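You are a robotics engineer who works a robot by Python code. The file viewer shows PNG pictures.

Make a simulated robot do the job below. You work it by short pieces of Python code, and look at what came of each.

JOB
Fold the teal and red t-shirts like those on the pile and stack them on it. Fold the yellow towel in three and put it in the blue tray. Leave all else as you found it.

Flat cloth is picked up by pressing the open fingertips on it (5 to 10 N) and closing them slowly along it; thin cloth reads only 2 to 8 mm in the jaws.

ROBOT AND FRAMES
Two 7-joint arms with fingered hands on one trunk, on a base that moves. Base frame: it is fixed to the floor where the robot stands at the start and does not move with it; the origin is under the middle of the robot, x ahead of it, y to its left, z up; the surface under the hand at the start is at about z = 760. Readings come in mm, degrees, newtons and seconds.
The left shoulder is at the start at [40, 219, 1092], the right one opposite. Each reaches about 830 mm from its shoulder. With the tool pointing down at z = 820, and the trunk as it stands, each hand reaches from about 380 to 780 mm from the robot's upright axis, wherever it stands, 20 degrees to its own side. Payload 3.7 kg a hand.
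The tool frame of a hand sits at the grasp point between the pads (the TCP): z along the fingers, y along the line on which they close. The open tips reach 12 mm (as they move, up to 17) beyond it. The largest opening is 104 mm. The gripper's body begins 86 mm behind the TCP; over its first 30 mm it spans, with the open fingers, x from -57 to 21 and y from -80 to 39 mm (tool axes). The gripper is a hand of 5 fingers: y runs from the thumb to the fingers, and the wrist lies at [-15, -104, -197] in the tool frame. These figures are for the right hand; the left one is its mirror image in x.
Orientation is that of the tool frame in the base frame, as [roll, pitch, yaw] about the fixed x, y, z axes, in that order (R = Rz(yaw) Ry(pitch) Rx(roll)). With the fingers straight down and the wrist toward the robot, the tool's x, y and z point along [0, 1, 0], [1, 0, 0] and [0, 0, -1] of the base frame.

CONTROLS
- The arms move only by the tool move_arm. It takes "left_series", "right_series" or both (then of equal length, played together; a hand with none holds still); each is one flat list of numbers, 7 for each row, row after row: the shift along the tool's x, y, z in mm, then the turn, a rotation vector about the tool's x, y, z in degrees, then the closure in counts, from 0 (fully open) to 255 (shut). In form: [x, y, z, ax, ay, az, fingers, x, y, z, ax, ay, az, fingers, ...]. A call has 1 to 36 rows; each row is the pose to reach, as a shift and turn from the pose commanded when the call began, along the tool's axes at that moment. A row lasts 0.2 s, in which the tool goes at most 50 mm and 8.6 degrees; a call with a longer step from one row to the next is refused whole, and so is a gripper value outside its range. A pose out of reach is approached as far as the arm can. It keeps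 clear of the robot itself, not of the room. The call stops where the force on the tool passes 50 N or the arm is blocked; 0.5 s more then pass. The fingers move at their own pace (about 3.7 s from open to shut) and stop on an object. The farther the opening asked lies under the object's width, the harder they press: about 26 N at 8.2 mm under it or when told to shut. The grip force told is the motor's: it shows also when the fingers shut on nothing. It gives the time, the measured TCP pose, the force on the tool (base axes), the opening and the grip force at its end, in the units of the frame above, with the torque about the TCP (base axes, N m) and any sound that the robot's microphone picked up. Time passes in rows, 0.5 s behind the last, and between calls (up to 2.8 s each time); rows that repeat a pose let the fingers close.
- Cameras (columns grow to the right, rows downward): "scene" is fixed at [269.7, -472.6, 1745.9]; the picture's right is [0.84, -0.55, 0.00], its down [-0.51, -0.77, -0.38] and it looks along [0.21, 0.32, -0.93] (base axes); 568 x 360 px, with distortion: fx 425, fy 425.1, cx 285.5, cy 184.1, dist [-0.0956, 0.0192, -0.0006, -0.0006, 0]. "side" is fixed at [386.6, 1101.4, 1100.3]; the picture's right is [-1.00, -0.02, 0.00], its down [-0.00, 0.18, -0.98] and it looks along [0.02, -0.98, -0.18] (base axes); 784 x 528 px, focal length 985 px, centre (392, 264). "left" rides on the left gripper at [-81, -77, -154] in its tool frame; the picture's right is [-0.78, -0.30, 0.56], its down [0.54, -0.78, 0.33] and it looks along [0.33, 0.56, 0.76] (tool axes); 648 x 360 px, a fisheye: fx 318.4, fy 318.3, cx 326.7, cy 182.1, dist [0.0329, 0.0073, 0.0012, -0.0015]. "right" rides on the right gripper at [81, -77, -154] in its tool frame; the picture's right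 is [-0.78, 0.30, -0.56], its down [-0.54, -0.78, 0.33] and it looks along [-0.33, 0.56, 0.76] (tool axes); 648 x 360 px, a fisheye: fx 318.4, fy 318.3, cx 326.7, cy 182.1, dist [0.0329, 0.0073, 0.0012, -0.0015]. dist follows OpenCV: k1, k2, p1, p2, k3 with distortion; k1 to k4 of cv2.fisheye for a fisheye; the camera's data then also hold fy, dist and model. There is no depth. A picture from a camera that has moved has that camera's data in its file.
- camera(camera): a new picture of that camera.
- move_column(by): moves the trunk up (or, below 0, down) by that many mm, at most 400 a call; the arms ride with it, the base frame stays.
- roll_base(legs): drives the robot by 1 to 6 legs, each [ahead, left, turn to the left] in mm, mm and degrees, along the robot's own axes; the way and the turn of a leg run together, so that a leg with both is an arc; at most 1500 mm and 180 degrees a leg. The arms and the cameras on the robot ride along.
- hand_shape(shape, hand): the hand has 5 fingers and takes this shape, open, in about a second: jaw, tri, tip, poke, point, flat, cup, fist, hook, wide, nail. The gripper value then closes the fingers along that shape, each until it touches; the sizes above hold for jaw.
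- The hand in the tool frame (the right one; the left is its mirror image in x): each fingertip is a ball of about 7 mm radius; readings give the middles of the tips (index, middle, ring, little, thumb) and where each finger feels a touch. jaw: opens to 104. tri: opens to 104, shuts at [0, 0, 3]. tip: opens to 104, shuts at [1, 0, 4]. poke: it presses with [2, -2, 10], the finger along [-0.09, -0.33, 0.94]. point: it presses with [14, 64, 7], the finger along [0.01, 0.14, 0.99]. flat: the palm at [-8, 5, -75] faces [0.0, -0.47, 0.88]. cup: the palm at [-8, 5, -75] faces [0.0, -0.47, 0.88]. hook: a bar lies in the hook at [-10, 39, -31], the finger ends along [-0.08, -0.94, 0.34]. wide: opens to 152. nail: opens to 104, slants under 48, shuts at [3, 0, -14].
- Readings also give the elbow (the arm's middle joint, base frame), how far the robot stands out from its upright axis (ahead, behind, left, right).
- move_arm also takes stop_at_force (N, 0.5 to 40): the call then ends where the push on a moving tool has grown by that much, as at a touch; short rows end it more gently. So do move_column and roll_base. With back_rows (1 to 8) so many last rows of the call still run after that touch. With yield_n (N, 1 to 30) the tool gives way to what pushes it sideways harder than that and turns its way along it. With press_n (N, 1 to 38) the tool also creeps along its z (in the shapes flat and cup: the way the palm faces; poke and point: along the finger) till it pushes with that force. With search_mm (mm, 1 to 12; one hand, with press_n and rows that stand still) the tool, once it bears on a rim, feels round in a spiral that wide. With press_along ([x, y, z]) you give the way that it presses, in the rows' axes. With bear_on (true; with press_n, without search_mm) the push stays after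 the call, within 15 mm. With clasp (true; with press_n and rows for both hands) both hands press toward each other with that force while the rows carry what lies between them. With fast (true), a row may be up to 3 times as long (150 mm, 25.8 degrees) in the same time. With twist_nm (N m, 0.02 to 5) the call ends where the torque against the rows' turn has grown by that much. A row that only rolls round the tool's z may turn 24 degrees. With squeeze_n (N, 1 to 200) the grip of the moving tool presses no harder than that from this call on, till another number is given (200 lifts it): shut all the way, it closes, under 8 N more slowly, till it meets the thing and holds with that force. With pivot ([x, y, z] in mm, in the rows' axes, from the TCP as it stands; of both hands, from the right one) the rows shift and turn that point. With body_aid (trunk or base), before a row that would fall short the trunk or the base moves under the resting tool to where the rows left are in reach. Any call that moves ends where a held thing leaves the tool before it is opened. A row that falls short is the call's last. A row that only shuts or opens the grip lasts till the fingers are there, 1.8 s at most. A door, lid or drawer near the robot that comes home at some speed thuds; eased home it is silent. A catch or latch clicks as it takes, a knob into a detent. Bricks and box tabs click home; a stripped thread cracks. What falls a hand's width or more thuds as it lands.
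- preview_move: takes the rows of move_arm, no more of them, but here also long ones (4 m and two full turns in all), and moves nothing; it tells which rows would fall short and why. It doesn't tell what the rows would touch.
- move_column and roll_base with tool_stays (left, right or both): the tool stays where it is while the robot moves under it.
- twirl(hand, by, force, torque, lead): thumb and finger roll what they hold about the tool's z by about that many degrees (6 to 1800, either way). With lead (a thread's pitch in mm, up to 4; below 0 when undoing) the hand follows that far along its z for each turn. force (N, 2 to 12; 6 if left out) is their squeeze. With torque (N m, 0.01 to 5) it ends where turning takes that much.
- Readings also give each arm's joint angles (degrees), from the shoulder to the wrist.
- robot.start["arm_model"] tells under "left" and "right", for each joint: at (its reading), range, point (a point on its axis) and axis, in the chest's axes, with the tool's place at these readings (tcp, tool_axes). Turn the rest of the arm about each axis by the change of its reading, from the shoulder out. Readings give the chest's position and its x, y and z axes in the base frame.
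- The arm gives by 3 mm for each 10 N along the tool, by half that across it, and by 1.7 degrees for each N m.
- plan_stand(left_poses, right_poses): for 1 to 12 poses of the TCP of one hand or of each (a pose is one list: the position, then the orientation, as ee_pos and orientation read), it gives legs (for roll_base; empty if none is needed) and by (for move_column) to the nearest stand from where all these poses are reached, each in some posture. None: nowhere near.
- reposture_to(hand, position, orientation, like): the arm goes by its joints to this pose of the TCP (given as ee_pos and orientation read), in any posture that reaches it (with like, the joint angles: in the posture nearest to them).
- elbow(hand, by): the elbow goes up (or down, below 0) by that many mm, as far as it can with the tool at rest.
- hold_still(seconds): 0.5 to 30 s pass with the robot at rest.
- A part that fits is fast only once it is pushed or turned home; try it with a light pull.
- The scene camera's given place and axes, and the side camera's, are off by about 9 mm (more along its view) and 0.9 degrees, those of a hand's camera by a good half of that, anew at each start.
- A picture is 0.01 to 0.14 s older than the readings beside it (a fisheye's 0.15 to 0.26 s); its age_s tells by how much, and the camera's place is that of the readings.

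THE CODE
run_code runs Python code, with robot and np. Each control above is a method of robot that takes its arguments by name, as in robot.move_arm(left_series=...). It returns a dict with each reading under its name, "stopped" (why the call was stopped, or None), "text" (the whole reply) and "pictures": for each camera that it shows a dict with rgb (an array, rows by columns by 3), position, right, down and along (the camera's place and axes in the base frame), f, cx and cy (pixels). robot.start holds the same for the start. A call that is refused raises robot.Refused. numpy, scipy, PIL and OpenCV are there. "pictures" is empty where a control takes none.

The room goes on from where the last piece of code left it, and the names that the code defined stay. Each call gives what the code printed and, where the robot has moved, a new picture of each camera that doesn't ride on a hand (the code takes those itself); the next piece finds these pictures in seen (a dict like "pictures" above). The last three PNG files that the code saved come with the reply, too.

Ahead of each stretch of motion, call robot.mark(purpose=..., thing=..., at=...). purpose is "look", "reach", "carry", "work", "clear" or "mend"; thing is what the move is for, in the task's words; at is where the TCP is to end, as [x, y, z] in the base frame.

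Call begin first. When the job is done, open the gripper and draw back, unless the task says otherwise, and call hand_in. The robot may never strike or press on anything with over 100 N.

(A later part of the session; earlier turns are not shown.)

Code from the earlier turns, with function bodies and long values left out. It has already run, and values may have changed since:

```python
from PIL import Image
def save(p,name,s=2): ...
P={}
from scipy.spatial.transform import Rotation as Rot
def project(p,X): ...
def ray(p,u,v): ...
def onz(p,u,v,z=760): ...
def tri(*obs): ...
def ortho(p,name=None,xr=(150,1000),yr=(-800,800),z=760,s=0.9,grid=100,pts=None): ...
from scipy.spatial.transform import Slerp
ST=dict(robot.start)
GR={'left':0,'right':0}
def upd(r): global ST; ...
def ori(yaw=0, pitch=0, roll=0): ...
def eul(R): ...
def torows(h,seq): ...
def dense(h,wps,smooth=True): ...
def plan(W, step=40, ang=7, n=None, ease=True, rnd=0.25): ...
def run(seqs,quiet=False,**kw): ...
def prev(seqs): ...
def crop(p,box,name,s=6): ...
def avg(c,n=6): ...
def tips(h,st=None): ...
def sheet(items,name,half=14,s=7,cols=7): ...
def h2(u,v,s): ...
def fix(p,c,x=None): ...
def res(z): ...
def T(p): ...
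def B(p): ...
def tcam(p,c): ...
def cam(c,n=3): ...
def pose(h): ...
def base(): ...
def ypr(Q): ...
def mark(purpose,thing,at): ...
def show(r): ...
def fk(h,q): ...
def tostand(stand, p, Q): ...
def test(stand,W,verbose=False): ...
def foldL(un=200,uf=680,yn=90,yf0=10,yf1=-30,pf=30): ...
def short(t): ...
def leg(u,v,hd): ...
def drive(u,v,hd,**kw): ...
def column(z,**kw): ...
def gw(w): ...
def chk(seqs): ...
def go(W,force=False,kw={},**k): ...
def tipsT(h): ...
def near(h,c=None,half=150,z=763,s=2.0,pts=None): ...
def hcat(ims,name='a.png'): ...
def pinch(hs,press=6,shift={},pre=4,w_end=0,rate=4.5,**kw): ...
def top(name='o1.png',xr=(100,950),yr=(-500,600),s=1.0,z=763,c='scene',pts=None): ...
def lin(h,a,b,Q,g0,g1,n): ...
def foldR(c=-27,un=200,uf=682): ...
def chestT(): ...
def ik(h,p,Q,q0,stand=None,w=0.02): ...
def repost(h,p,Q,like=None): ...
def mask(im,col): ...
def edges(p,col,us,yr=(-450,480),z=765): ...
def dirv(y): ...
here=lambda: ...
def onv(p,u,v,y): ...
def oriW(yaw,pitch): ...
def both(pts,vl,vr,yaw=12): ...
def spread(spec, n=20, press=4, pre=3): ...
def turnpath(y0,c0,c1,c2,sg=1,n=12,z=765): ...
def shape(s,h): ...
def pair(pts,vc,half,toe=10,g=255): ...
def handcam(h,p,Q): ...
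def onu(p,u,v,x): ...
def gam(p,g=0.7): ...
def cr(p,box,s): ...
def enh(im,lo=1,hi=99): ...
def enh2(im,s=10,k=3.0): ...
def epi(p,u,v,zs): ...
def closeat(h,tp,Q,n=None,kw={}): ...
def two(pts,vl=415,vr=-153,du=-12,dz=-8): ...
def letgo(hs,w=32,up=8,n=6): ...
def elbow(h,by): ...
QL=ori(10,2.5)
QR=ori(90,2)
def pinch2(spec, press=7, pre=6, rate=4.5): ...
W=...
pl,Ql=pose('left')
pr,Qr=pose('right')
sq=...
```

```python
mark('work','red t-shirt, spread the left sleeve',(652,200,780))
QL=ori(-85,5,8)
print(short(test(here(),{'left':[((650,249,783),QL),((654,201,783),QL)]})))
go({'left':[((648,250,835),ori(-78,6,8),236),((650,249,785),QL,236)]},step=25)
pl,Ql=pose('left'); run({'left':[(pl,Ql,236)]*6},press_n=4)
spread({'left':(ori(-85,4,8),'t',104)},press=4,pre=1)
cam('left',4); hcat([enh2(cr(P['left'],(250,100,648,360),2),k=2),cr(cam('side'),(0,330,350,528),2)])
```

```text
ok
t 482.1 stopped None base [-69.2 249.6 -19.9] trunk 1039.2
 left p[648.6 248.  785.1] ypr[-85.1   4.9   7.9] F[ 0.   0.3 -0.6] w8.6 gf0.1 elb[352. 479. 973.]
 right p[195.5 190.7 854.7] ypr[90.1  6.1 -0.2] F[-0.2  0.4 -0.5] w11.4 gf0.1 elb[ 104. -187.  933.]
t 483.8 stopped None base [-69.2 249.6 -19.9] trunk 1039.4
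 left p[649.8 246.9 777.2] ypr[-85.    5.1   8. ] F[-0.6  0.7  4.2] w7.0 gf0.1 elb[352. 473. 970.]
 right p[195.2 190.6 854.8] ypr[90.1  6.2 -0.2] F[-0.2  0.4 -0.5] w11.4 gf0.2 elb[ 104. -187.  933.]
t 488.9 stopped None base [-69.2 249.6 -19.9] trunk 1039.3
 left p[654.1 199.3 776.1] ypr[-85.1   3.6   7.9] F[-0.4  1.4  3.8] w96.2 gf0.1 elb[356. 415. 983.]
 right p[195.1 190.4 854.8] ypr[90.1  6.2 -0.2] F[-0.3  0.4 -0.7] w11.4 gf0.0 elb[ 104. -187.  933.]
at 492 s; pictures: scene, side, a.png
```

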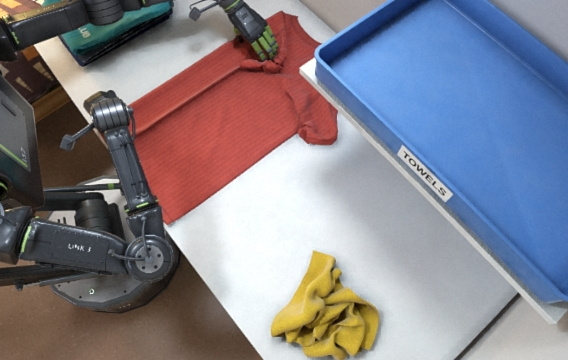

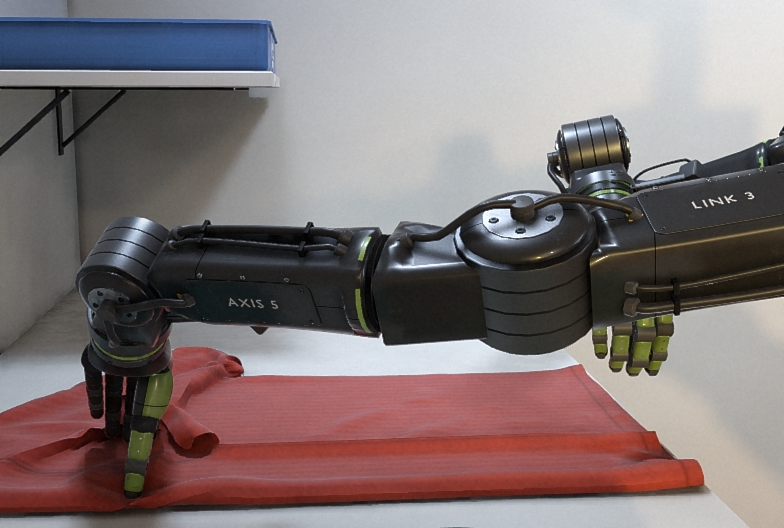

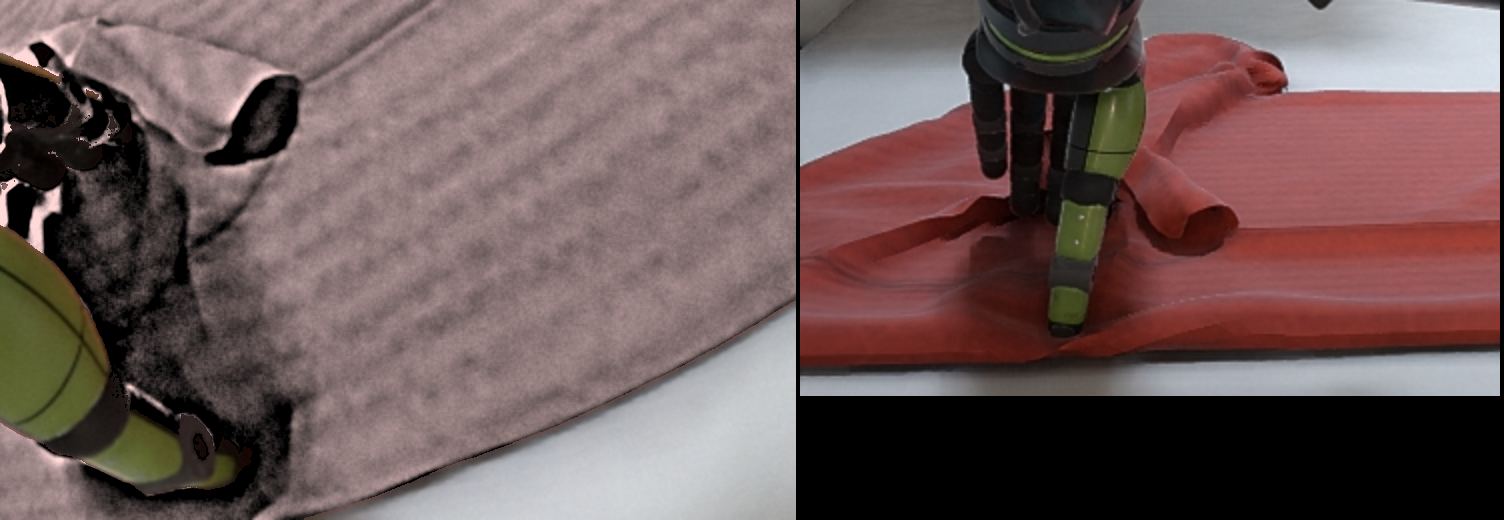

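```python
pl,Ql=pose('left'); QL=ori(-85,5,10)
print(short(test(here(),{'left':[((655,160,783),QL),((659,112,783),QL)]})))
sq={'left':lin('left',pl,pl+[0,2,14],Ql,0,10,2)+lin('left',pl+[0,2,14],(655,162,788),QL,10,236,16)}
if chk(sq): run(sq,quiet=True)
pl,Ql=pose('left'); run({'left':[(pl-[0,0,5],Ql,236)]*6},press_n=4)
spread({'left':(ori(-85,4,10),'t',104)},press=4,pre=1)
cam('left',4); hcat([enh2(cr(P['left'],(250,100,648,360),2),k=2),cr(cam('side'),(0,330,350,528),2)])
```

```text
L:2:the arm is s
t 499.1 stopped stopped in row 18 (left hand): the held thing left the tool; the commanded pose is now the measured one base [-69.2 249.6 -19.9] trunk 1039.5
 left p[656.1 161.6 786.6] ypr[-84.8   5.2   9.8] F[-0.   0.5 -0.4] w7.3 gf0.0 elb[354. 396. 986.]
 right p[195.4 190.3 854.7] ypr[90.1  6.2 -0.2] F[-0.1  0.3 -0.6] w11.4 gf0.0 elb[ 104. -187.  933.]
  >> stopped in row 18 (left hand): the held thing left the tool; the commanded pose is now the measured one
t 501.0 stopped None base [-69.2 249.6 -19.9] trunk 1039.4
 left p[657.1 160.7 776.1] ypr[-84.8   5.2   9.9] F[-0.4  0.6  3.1] w9.4 gf0.1 elb[352. 386. 985.]
 right p[195.2 190.2 854.7] ypr[90.1  6.2 -0.2] F[ 0.   0.3 -0.6] w11.4 gf0.1 elb[ 104. -187.  933.]
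t 502.8 stopped None base [-69.2 249.5 -19.9] trunk 1039.4
 left p[657.2 147.8 776.6] ypr[-84.9   5.1   9.9] F[ 0.3 -0.1  3.3] w37.2 gf14.4 elb[348. 357. 997.]
 right p[194.8 189.9 854.6] ypr[90.1  6.2 -0.2] F[ 0.   0.4 -0.6] w11.4 gf0.0 elb[ 104. -187.  933.]
  >> left hand out of reach, approached as far as the arm can: row 6 (row 6: the arm is stretched; short by 0.0 mm and 0.0 degrees)
at 504 s; pictures: scene, side, a.png
```

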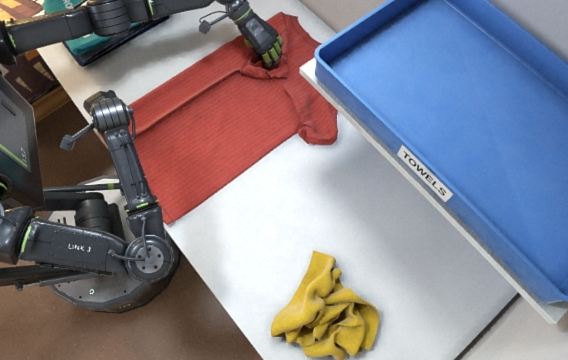

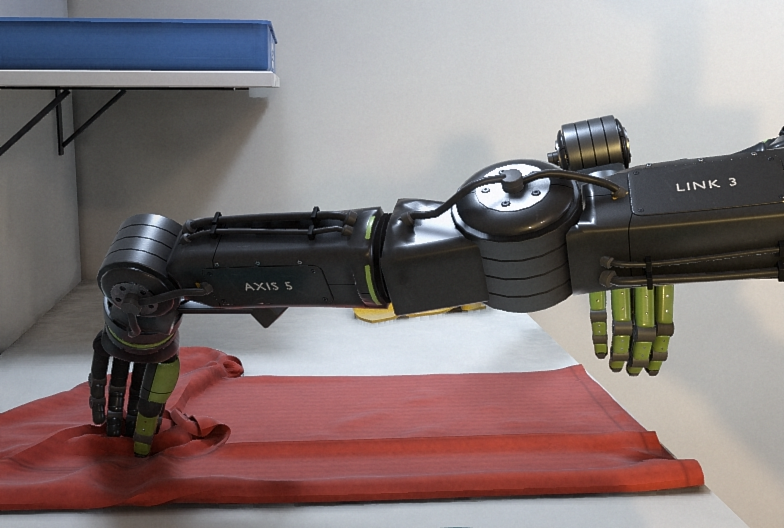

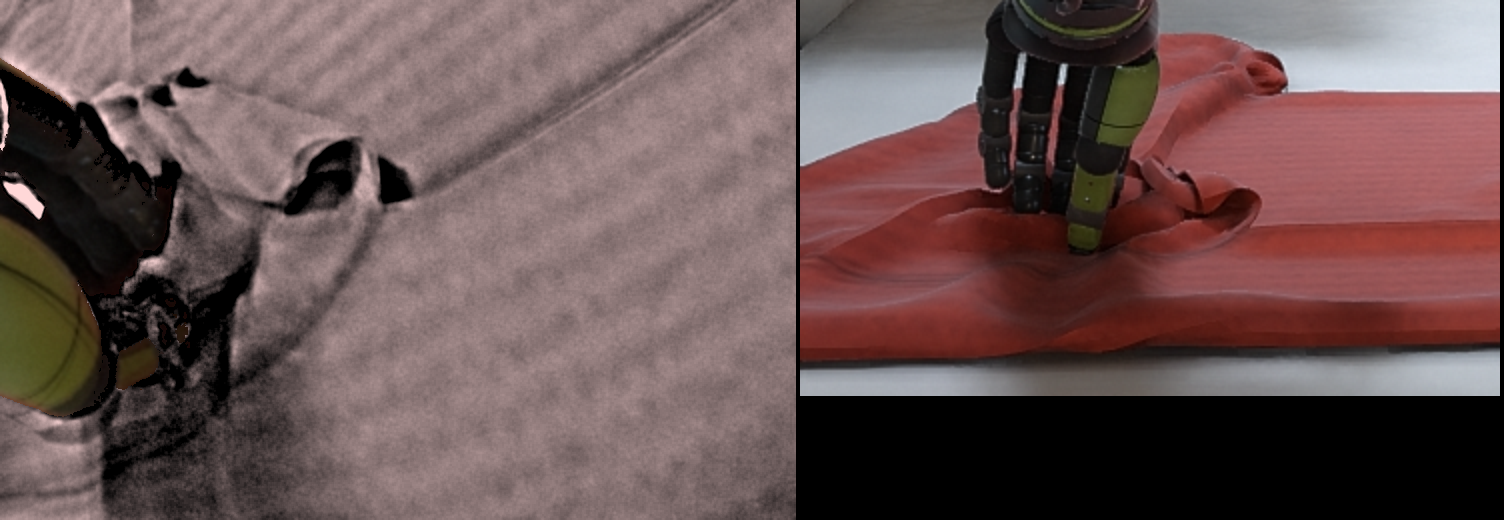

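```python
upd(robot.camera(camera='left')); print(ST['left_gripper_width'],tipsT('left'))
GR['left']=gw(ST['left_gripper_width'])
def spread(spec,n=20,press=4,pre=3):
    sq={}
    for h,(Q1,side,w) in spec.items():
        p,Q=pose(h); w0=max(ST[h+'_gripper_width'],0); sg=1 if side=='f' else -1
        def ax(Q): a=Q.apply([0,1,0]); a[2]=0; return a/np.linalg.norm(a)
        A=p+sg*ax(Q)*(w0/2+7); sl=Slerp([0,1],Rot.concatenate([Q,Q1])); s=[(p,Q,GR[h])]*pre
        for i in range(n):
            t=(i+1)/n; wi=w0+(w-w0)*t; s.append((A-sg*ax(sl(t))*(wi/2+7),sl(t),GR[h]+(gw(w)-GR[h])*t))
        sq[h]=s+[s[-1]]*2
    if not chk(sq): raise RuntimeError('reach')
    return run(sq,press_n=press)
spread({'left':(ori(-88,6,17),'t',104)},n=14,press=4,pre=0)
cam('left',4); hcat([enh2(cr(P['left'],(250,100,648,360),2),k=2),cr(cam('side'),(0,330,350,528),2)])
```

```text
37.2 [[654.8 125.2 774. ]
 [670.3 127.3 777.2]
 [686.6 128.2 782.5]
 [699.1 128.  798.1]
 [654.9 175.1 771.9]]
t 507.7 stopped None base [-69.2 249.6 -19.9] trunk 1039.9
 left p[656.4 117.  778.2] ypr[-87.9   5.2  17. ] F[-0.7  1.6  4.5] w98.3 gf0.0 elb[348. 374. 976.]
 right p[194.9 190.1 854.6] ypr[90.1  6.2 -0.2] F[ 0.1  0.4 -0.6] w11.4 gf0.0 elb[ 104. -187.  933.]
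at 508 s; pictures: scene, side, a.png
```

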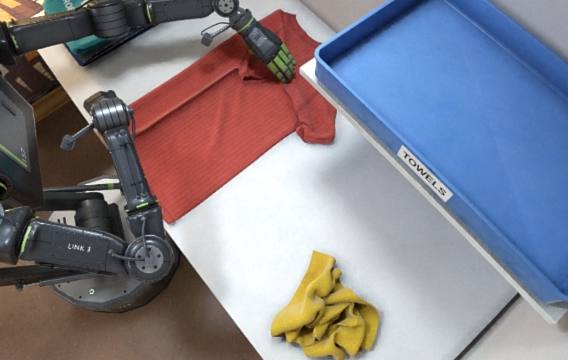

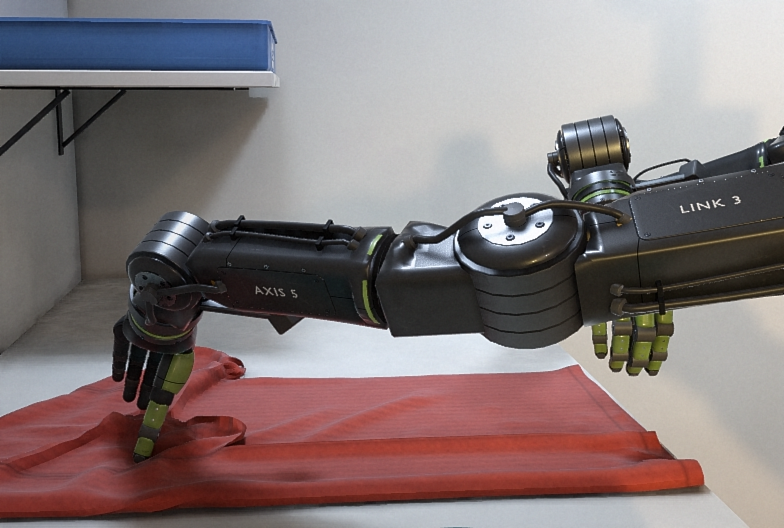

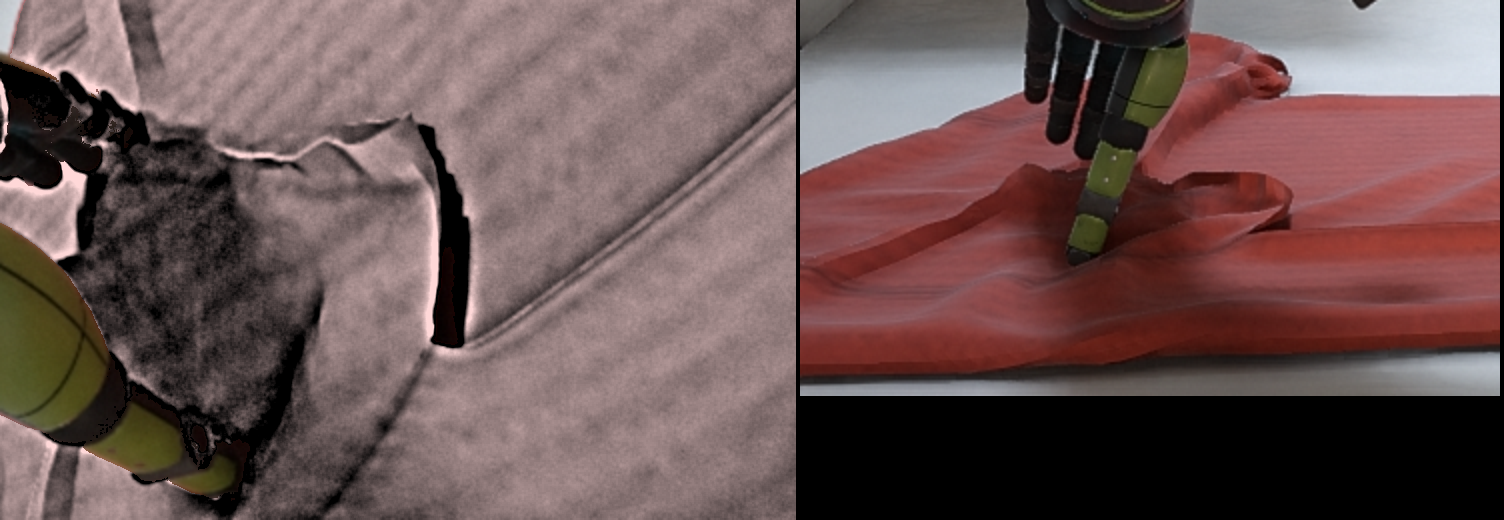

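```python
import inspect
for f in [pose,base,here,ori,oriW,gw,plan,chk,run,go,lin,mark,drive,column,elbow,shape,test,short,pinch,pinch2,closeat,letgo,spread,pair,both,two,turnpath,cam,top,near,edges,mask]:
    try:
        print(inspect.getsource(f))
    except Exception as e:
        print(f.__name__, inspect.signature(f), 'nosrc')
```

```text
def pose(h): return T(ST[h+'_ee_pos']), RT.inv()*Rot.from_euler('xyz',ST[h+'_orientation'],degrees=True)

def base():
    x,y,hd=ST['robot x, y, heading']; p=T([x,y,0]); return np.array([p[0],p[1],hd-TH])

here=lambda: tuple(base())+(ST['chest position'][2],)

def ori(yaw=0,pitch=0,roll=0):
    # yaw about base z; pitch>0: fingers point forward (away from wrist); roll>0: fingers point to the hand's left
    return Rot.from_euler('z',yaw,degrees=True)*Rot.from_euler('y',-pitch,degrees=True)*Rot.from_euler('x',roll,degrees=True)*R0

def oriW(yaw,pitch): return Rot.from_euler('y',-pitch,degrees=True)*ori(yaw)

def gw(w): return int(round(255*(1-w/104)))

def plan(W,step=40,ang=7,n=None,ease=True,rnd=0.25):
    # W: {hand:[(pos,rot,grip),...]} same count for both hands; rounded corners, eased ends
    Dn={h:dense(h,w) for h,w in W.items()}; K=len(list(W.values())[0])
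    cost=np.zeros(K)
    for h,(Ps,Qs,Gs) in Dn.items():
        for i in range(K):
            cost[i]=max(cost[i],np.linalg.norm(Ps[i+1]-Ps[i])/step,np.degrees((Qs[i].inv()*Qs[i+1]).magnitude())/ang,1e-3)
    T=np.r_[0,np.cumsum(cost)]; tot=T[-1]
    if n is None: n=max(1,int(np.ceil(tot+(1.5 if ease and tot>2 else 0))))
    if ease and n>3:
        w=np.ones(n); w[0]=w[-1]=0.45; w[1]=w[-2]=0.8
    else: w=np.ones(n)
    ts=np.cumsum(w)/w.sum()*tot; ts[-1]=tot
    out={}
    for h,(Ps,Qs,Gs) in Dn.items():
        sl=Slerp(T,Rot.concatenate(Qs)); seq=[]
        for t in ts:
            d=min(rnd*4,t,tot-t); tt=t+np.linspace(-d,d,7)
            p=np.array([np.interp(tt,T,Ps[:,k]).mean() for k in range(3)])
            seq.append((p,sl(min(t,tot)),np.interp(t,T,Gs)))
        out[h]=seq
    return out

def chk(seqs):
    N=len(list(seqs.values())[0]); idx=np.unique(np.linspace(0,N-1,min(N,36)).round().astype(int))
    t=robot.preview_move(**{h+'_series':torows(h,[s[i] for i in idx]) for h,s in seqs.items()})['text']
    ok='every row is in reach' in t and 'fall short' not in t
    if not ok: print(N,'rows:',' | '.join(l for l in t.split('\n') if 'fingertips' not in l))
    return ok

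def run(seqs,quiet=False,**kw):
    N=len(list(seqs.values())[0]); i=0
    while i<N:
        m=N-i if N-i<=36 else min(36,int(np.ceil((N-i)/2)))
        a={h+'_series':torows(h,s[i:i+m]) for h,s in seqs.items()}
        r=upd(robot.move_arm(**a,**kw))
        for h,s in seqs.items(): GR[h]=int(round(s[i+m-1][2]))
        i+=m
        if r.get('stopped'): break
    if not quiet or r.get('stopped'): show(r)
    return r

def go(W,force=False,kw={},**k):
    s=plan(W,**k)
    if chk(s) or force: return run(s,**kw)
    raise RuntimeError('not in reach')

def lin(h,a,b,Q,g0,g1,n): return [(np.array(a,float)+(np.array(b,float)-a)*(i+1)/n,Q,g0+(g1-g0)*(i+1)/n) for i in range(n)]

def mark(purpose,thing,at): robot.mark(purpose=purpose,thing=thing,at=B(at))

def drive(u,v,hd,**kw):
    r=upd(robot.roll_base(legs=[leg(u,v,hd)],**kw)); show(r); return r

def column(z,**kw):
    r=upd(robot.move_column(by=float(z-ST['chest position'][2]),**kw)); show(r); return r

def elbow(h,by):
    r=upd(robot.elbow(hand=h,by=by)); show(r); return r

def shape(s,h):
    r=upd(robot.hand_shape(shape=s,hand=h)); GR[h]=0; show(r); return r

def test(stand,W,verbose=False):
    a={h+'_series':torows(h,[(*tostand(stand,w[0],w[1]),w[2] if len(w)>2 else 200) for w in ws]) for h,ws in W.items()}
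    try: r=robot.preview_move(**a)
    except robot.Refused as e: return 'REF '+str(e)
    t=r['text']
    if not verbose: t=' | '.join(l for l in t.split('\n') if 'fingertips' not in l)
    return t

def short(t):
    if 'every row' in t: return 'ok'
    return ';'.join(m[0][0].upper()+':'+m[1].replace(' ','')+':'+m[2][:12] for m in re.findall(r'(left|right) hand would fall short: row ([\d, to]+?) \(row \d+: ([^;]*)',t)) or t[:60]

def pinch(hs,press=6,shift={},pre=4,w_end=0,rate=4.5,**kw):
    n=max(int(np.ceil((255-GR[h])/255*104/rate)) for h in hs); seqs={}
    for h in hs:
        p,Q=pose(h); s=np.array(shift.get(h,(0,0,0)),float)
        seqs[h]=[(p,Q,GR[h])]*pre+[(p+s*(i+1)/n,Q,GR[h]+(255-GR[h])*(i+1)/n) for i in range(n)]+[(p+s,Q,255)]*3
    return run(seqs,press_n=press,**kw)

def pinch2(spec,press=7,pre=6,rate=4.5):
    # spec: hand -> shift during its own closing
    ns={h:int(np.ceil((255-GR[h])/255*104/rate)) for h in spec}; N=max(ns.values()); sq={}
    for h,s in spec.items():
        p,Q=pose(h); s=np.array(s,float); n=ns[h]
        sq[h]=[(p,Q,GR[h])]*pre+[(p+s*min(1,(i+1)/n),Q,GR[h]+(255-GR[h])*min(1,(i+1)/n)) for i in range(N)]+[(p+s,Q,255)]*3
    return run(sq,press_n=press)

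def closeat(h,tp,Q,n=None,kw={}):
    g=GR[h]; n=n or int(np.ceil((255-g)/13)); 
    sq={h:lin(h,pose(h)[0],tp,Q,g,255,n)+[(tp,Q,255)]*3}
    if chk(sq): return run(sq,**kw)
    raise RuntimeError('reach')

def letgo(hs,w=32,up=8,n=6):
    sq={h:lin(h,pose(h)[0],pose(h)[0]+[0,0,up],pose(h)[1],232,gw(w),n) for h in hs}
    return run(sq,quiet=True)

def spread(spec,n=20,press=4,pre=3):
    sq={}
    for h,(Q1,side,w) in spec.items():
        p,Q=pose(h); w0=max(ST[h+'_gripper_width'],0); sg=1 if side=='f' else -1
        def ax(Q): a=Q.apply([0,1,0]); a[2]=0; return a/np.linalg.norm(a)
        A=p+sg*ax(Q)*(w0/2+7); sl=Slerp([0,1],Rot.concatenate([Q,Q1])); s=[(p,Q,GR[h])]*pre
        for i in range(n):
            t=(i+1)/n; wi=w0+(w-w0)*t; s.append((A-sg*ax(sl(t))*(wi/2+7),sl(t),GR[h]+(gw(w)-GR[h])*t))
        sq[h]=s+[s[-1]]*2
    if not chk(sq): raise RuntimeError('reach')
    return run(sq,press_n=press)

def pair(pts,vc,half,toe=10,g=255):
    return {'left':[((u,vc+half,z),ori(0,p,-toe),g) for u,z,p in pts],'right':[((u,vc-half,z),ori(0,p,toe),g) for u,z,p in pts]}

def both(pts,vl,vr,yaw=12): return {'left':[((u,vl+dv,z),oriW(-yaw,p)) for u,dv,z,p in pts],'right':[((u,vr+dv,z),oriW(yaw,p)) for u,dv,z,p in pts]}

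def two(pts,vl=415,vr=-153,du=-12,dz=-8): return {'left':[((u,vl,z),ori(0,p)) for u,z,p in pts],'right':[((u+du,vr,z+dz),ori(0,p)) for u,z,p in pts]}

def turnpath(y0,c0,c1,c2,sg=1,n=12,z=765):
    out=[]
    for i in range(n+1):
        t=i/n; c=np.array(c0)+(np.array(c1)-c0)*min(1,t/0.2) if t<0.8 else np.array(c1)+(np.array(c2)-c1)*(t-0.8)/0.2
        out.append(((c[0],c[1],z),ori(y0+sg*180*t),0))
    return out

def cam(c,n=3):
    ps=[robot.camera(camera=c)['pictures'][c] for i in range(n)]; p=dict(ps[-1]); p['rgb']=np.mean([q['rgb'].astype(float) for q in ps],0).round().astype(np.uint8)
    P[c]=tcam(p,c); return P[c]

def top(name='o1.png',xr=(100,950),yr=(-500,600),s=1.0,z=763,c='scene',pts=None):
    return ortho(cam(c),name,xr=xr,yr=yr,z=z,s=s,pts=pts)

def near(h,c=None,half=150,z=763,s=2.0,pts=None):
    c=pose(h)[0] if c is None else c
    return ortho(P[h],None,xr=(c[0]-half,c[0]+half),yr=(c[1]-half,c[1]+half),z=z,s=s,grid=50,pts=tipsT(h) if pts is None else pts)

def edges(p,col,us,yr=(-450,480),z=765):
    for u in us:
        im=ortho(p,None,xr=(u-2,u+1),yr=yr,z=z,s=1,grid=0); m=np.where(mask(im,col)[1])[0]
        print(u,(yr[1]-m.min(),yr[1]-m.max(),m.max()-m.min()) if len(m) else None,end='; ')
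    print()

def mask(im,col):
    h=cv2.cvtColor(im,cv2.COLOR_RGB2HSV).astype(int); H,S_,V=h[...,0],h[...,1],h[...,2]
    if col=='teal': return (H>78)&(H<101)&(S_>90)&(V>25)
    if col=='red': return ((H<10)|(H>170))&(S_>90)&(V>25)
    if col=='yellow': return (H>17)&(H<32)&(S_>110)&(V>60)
at 508 s; pictures: none, as the robot has not moved
```

```python
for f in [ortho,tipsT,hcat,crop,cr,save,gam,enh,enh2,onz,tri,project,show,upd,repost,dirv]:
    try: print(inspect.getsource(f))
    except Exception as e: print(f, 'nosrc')
top('o1.png',xr=(100,950),yr=(-760,800),s=0.9)
p=cam('side'); save(p['rgb'],'s.png')
save(P['scene']['rgb'],'sc.png')
print(here(),pose('left')[0],pose('right')[0])
```

```text
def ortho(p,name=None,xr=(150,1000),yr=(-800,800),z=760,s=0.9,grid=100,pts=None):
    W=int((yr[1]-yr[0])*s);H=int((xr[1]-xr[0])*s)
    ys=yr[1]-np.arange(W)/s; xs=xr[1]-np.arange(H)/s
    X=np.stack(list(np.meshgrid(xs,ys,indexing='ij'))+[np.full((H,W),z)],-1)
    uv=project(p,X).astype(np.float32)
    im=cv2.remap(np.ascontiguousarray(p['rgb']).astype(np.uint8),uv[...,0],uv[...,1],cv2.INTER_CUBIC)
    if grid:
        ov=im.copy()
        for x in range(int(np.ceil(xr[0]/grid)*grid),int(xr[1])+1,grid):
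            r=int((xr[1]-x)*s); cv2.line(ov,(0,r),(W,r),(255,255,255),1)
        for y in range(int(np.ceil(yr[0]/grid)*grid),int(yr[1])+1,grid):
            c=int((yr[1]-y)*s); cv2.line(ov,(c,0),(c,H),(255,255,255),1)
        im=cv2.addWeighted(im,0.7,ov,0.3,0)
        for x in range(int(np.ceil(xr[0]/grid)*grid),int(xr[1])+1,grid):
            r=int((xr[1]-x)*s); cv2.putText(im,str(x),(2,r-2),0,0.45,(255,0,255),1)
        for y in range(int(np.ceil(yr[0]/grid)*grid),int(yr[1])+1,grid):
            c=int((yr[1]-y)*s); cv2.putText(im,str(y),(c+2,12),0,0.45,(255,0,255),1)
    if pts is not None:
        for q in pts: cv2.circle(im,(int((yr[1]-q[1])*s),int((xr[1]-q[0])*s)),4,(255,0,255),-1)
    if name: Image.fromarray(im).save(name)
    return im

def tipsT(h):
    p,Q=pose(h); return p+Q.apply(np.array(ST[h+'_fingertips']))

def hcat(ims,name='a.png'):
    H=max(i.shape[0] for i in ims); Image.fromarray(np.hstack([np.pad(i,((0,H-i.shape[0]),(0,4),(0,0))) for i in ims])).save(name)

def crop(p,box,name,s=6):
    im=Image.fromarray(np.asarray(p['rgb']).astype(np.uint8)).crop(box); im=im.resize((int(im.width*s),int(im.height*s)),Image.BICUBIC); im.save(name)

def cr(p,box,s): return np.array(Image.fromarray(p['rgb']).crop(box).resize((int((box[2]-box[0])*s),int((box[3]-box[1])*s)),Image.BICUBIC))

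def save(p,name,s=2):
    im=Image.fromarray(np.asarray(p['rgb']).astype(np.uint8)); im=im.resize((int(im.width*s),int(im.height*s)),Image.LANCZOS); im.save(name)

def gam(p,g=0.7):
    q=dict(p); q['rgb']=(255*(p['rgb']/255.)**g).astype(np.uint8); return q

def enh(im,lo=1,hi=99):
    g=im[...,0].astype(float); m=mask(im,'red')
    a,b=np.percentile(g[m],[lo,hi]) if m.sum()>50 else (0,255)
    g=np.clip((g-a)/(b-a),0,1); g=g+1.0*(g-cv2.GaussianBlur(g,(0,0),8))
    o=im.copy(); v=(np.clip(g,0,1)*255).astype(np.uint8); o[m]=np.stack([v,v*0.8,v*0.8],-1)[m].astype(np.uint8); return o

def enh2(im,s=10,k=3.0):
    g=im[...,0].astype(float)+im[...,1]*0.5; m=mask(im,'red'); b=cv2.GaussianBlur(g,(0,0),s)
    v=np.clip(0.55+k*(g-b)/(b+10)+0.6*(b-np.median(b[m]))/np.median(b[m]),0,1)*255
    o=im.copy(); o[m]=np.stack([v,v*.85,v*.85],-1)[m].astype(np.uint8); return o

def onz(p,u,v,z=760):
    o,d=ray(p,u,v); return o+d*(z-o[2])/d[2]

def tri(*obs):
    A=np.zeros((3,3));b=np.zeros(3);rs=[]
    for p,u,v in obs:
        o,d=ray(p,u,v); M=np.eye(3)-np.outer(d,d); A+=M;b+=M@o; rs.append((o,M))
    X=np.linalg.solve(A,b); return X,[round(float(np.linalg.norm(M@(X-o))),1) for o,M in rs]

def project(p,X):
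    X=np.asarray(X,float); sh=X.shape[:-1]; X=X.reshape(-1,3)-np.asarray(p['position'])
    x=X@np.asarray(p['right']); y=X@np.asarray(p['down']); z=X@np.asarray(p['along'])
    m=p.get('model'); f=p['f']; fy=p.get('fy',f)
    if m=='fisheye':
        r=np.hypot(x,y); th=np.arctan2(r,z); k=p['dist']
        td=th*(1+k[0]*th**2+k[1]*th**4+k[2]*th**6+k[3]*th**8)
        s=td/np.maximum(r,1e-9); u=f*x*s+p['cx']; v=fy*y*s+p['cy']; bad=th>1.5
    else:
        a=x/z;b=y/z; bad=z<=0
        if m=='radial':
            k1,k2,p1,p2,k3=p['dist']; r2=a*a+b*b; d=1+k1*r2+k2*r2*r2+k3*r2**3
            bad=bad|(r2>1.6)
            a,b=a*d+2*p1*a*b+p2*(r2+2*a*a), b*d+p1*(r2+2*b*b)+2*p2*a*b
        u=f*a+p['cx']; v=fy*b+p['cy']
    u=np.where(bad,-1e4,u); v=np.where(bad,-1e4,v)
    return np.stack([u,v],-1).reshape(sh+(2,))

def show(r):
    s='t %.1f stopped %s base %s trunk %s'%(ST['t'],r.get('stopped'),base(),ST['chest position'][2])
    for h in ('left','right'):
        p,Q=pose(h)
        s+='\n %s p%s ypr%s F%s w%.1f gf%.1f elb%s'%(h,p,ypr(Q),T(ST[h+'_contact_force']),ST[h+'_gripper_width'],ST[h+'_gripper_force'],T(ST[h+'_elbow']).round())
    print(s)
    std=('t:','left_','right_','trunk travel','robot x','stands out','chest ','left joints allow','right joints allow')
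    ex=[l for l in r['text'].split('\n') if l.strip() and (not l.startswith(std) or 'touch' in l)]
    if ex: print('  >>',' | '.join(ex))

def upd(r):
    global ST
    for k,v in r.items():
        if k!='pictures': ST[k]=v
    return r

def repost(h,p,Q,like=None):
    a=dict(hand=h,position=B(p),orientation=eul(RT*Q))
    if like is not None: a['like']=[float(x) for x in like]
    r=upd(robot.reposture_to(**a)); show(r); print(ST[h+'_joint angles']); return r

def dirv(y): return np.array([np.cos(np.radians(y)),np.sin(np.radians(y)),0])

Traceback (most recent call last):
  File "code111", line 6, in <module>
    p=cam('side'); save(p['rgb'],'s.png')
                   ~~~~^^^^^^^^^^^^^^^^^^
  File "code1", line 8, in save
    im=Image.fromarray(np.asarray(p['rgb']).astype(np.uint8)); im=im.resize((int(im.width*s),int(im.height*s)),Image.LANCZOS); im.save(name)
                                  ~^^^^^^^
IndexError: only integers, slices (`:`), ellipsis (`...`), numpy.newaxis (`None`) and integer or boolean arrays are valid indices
at 508 s; pictures: o1.png
```

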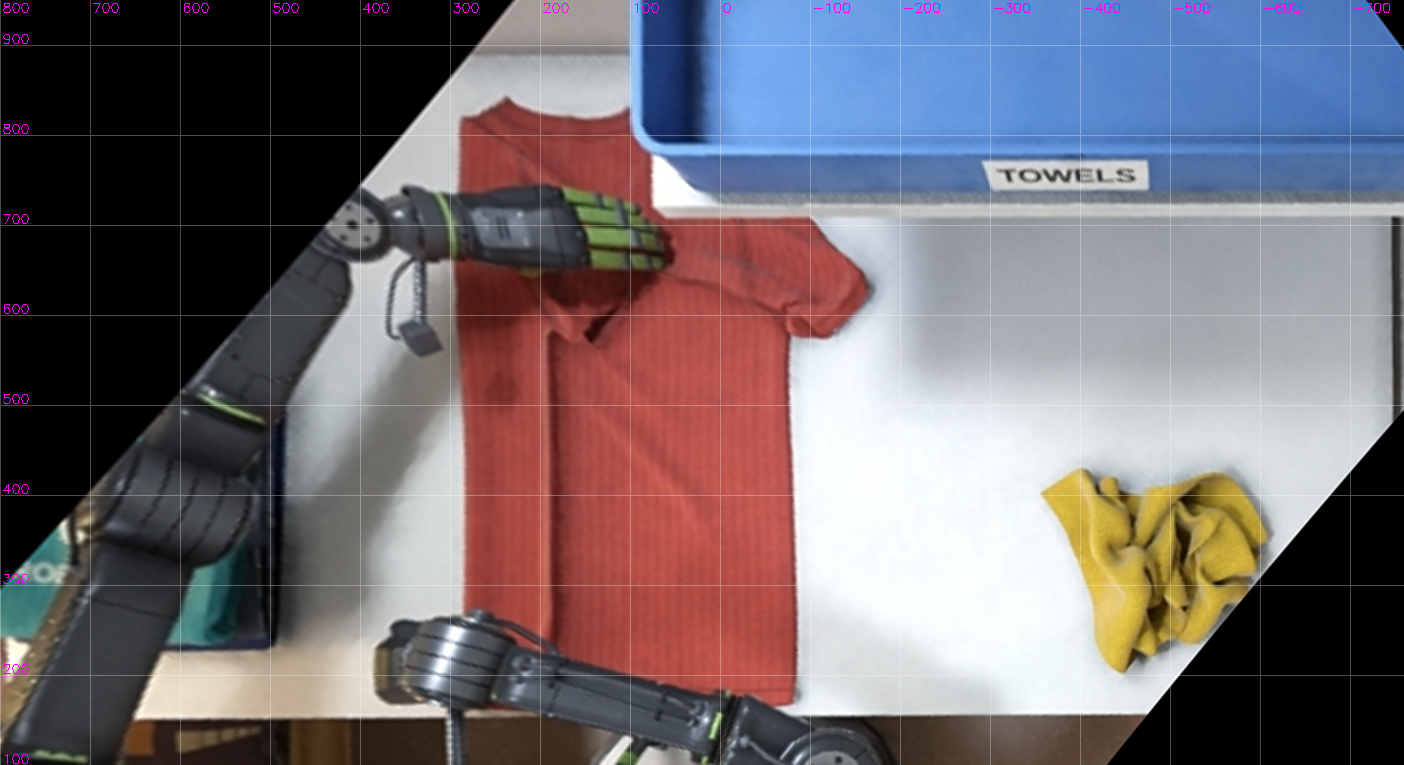

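```python
p=cam('side'); save(p,'s.png',1.6)
im=ortho(cam('scene',6),None,xr=(520,760),yr=(-220,120),z=766,s=3.2,grid=50)
Image.fromarray(np.hstack([im,enh2(im,14)])).resize((1740,614)).save('o1.png')
hcat([cr(cam('left'),(0,0,648,360),1.3),cr(cam('right'),(0,0,648,360),1.3)],'h.png')
print(here(),pose('left')[0],pose('right')[0],ypr(pose('right')[1]))
edges(P['scene'],'red',[175,200,300,400,500,560,600,640,680,700],yr=(-300,400))
```

```text
(np.float64(-69.15444676844383), np.float64(249.57271984764375), np.float64(-19.9), 1039.9) [656.4 117.  778.2] [194.9 190.1 854.6] [90.1  6.2 -0.2]
175 (np.int64(-15), np.int64(-81), np.int64(66)); 200 (np.int64(106), np.int64(-84), np.int64(190)); 300 (np.int64(281), np.int64(-83), np.int64(364)); 400 (np.int64(280), np.int64(-80), np.int64(360)); 500 (np.int64(283), np.int64(-76), np.int64(359)); 560 (np.int64(289), np.int64(-76), np.int64(365)); 600 (np.int64(292), np.int64(-146), np.int64(438)); 640 (np.int64(292), np.int64(-161), np.int64(453)); 680 (np.int64(65), np.int64(-120), np.int64(185)); 700 (np.int64(71), np.int64(-106), np.int64(177));
at 508 s; pictures: s.png, o1.png, h.png
```

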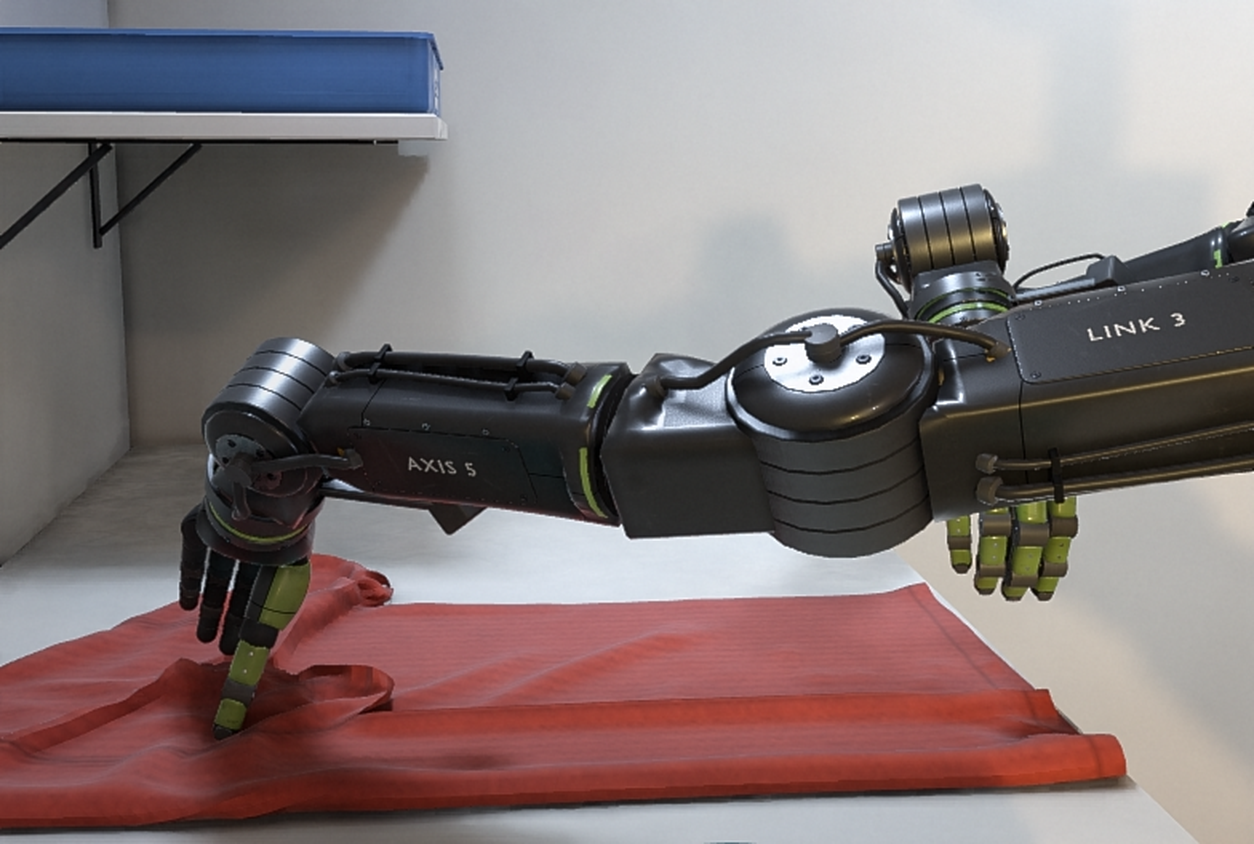

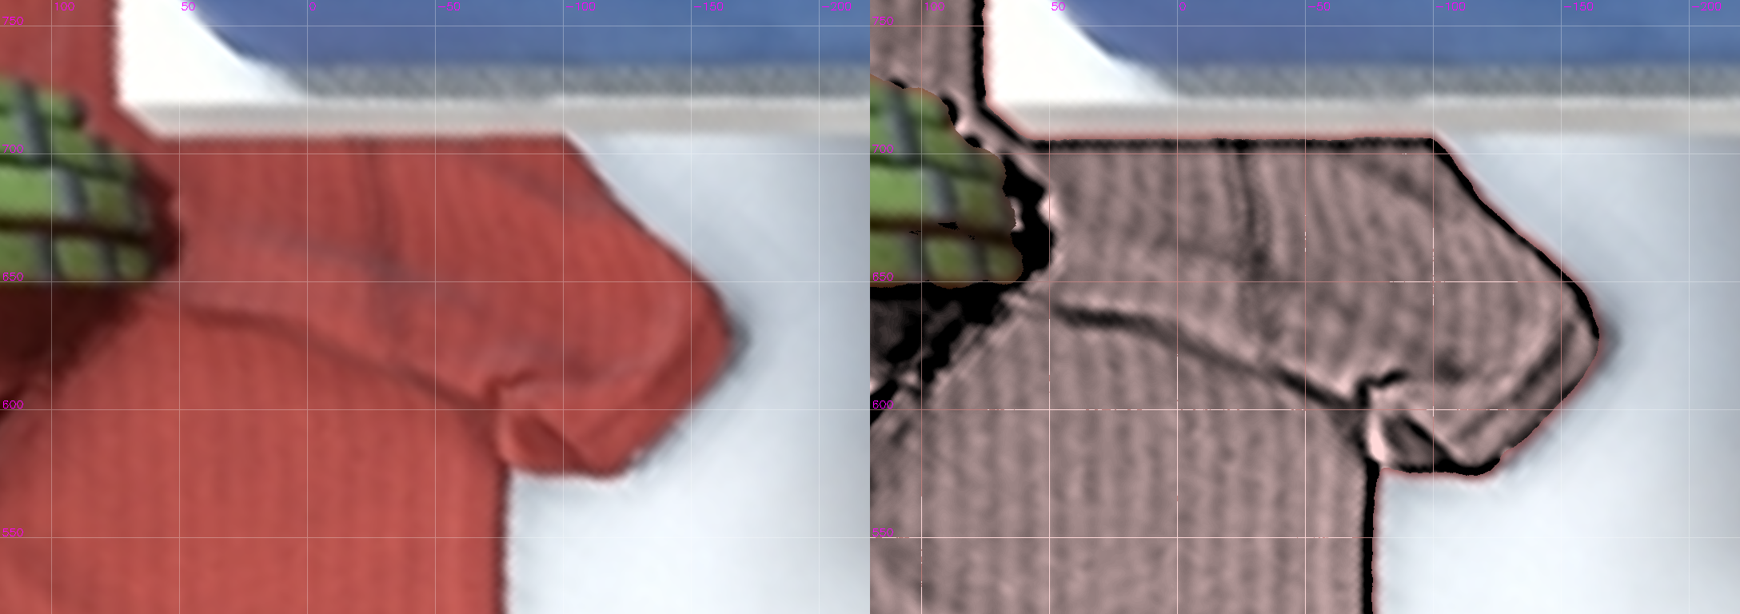

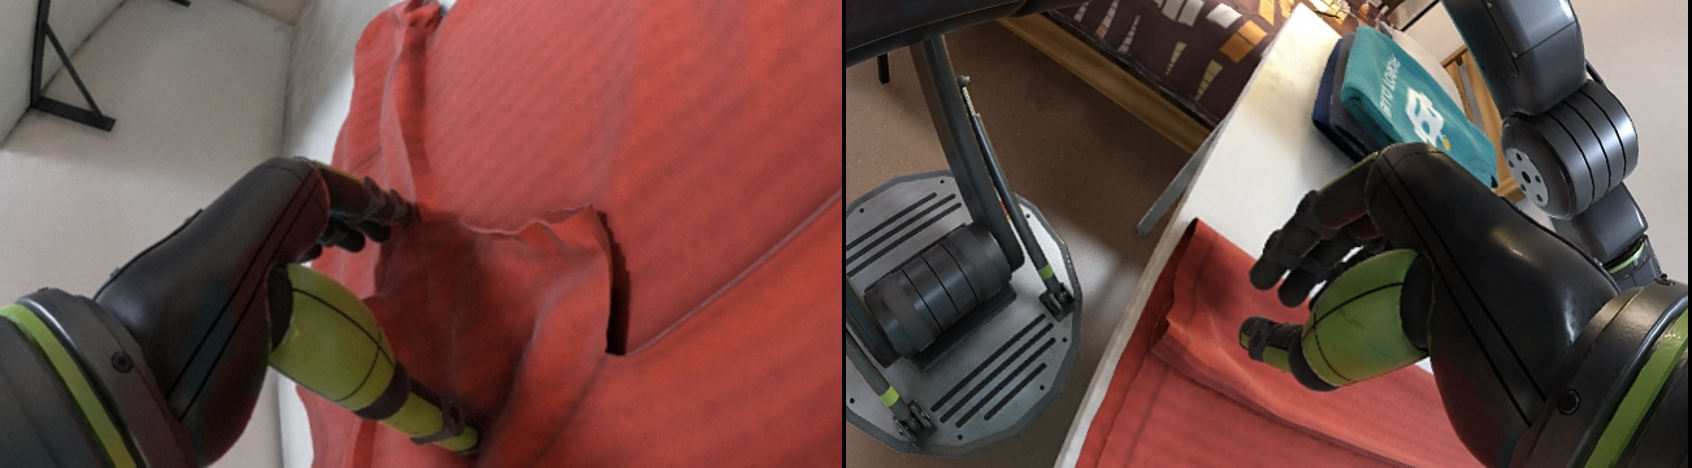

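```python
a=ortho(gam(P['left']),None,xr=(500,900),yr=(-250,250),z=763,s=1.8,grid=50)
b=ortho(gam(P['side']),None,xr=(500,900),yr=(-250,250),z=763,s=1.8,grid=50)
hcat([a,b],'a.png')
hcat([cr(gam(P['left']),(230,0,480,200),4),cr(gam(P['side']),(0,320,300,440),3)],'b.png')
```

```text
at 508 s; pictures: a.png, b.png
```

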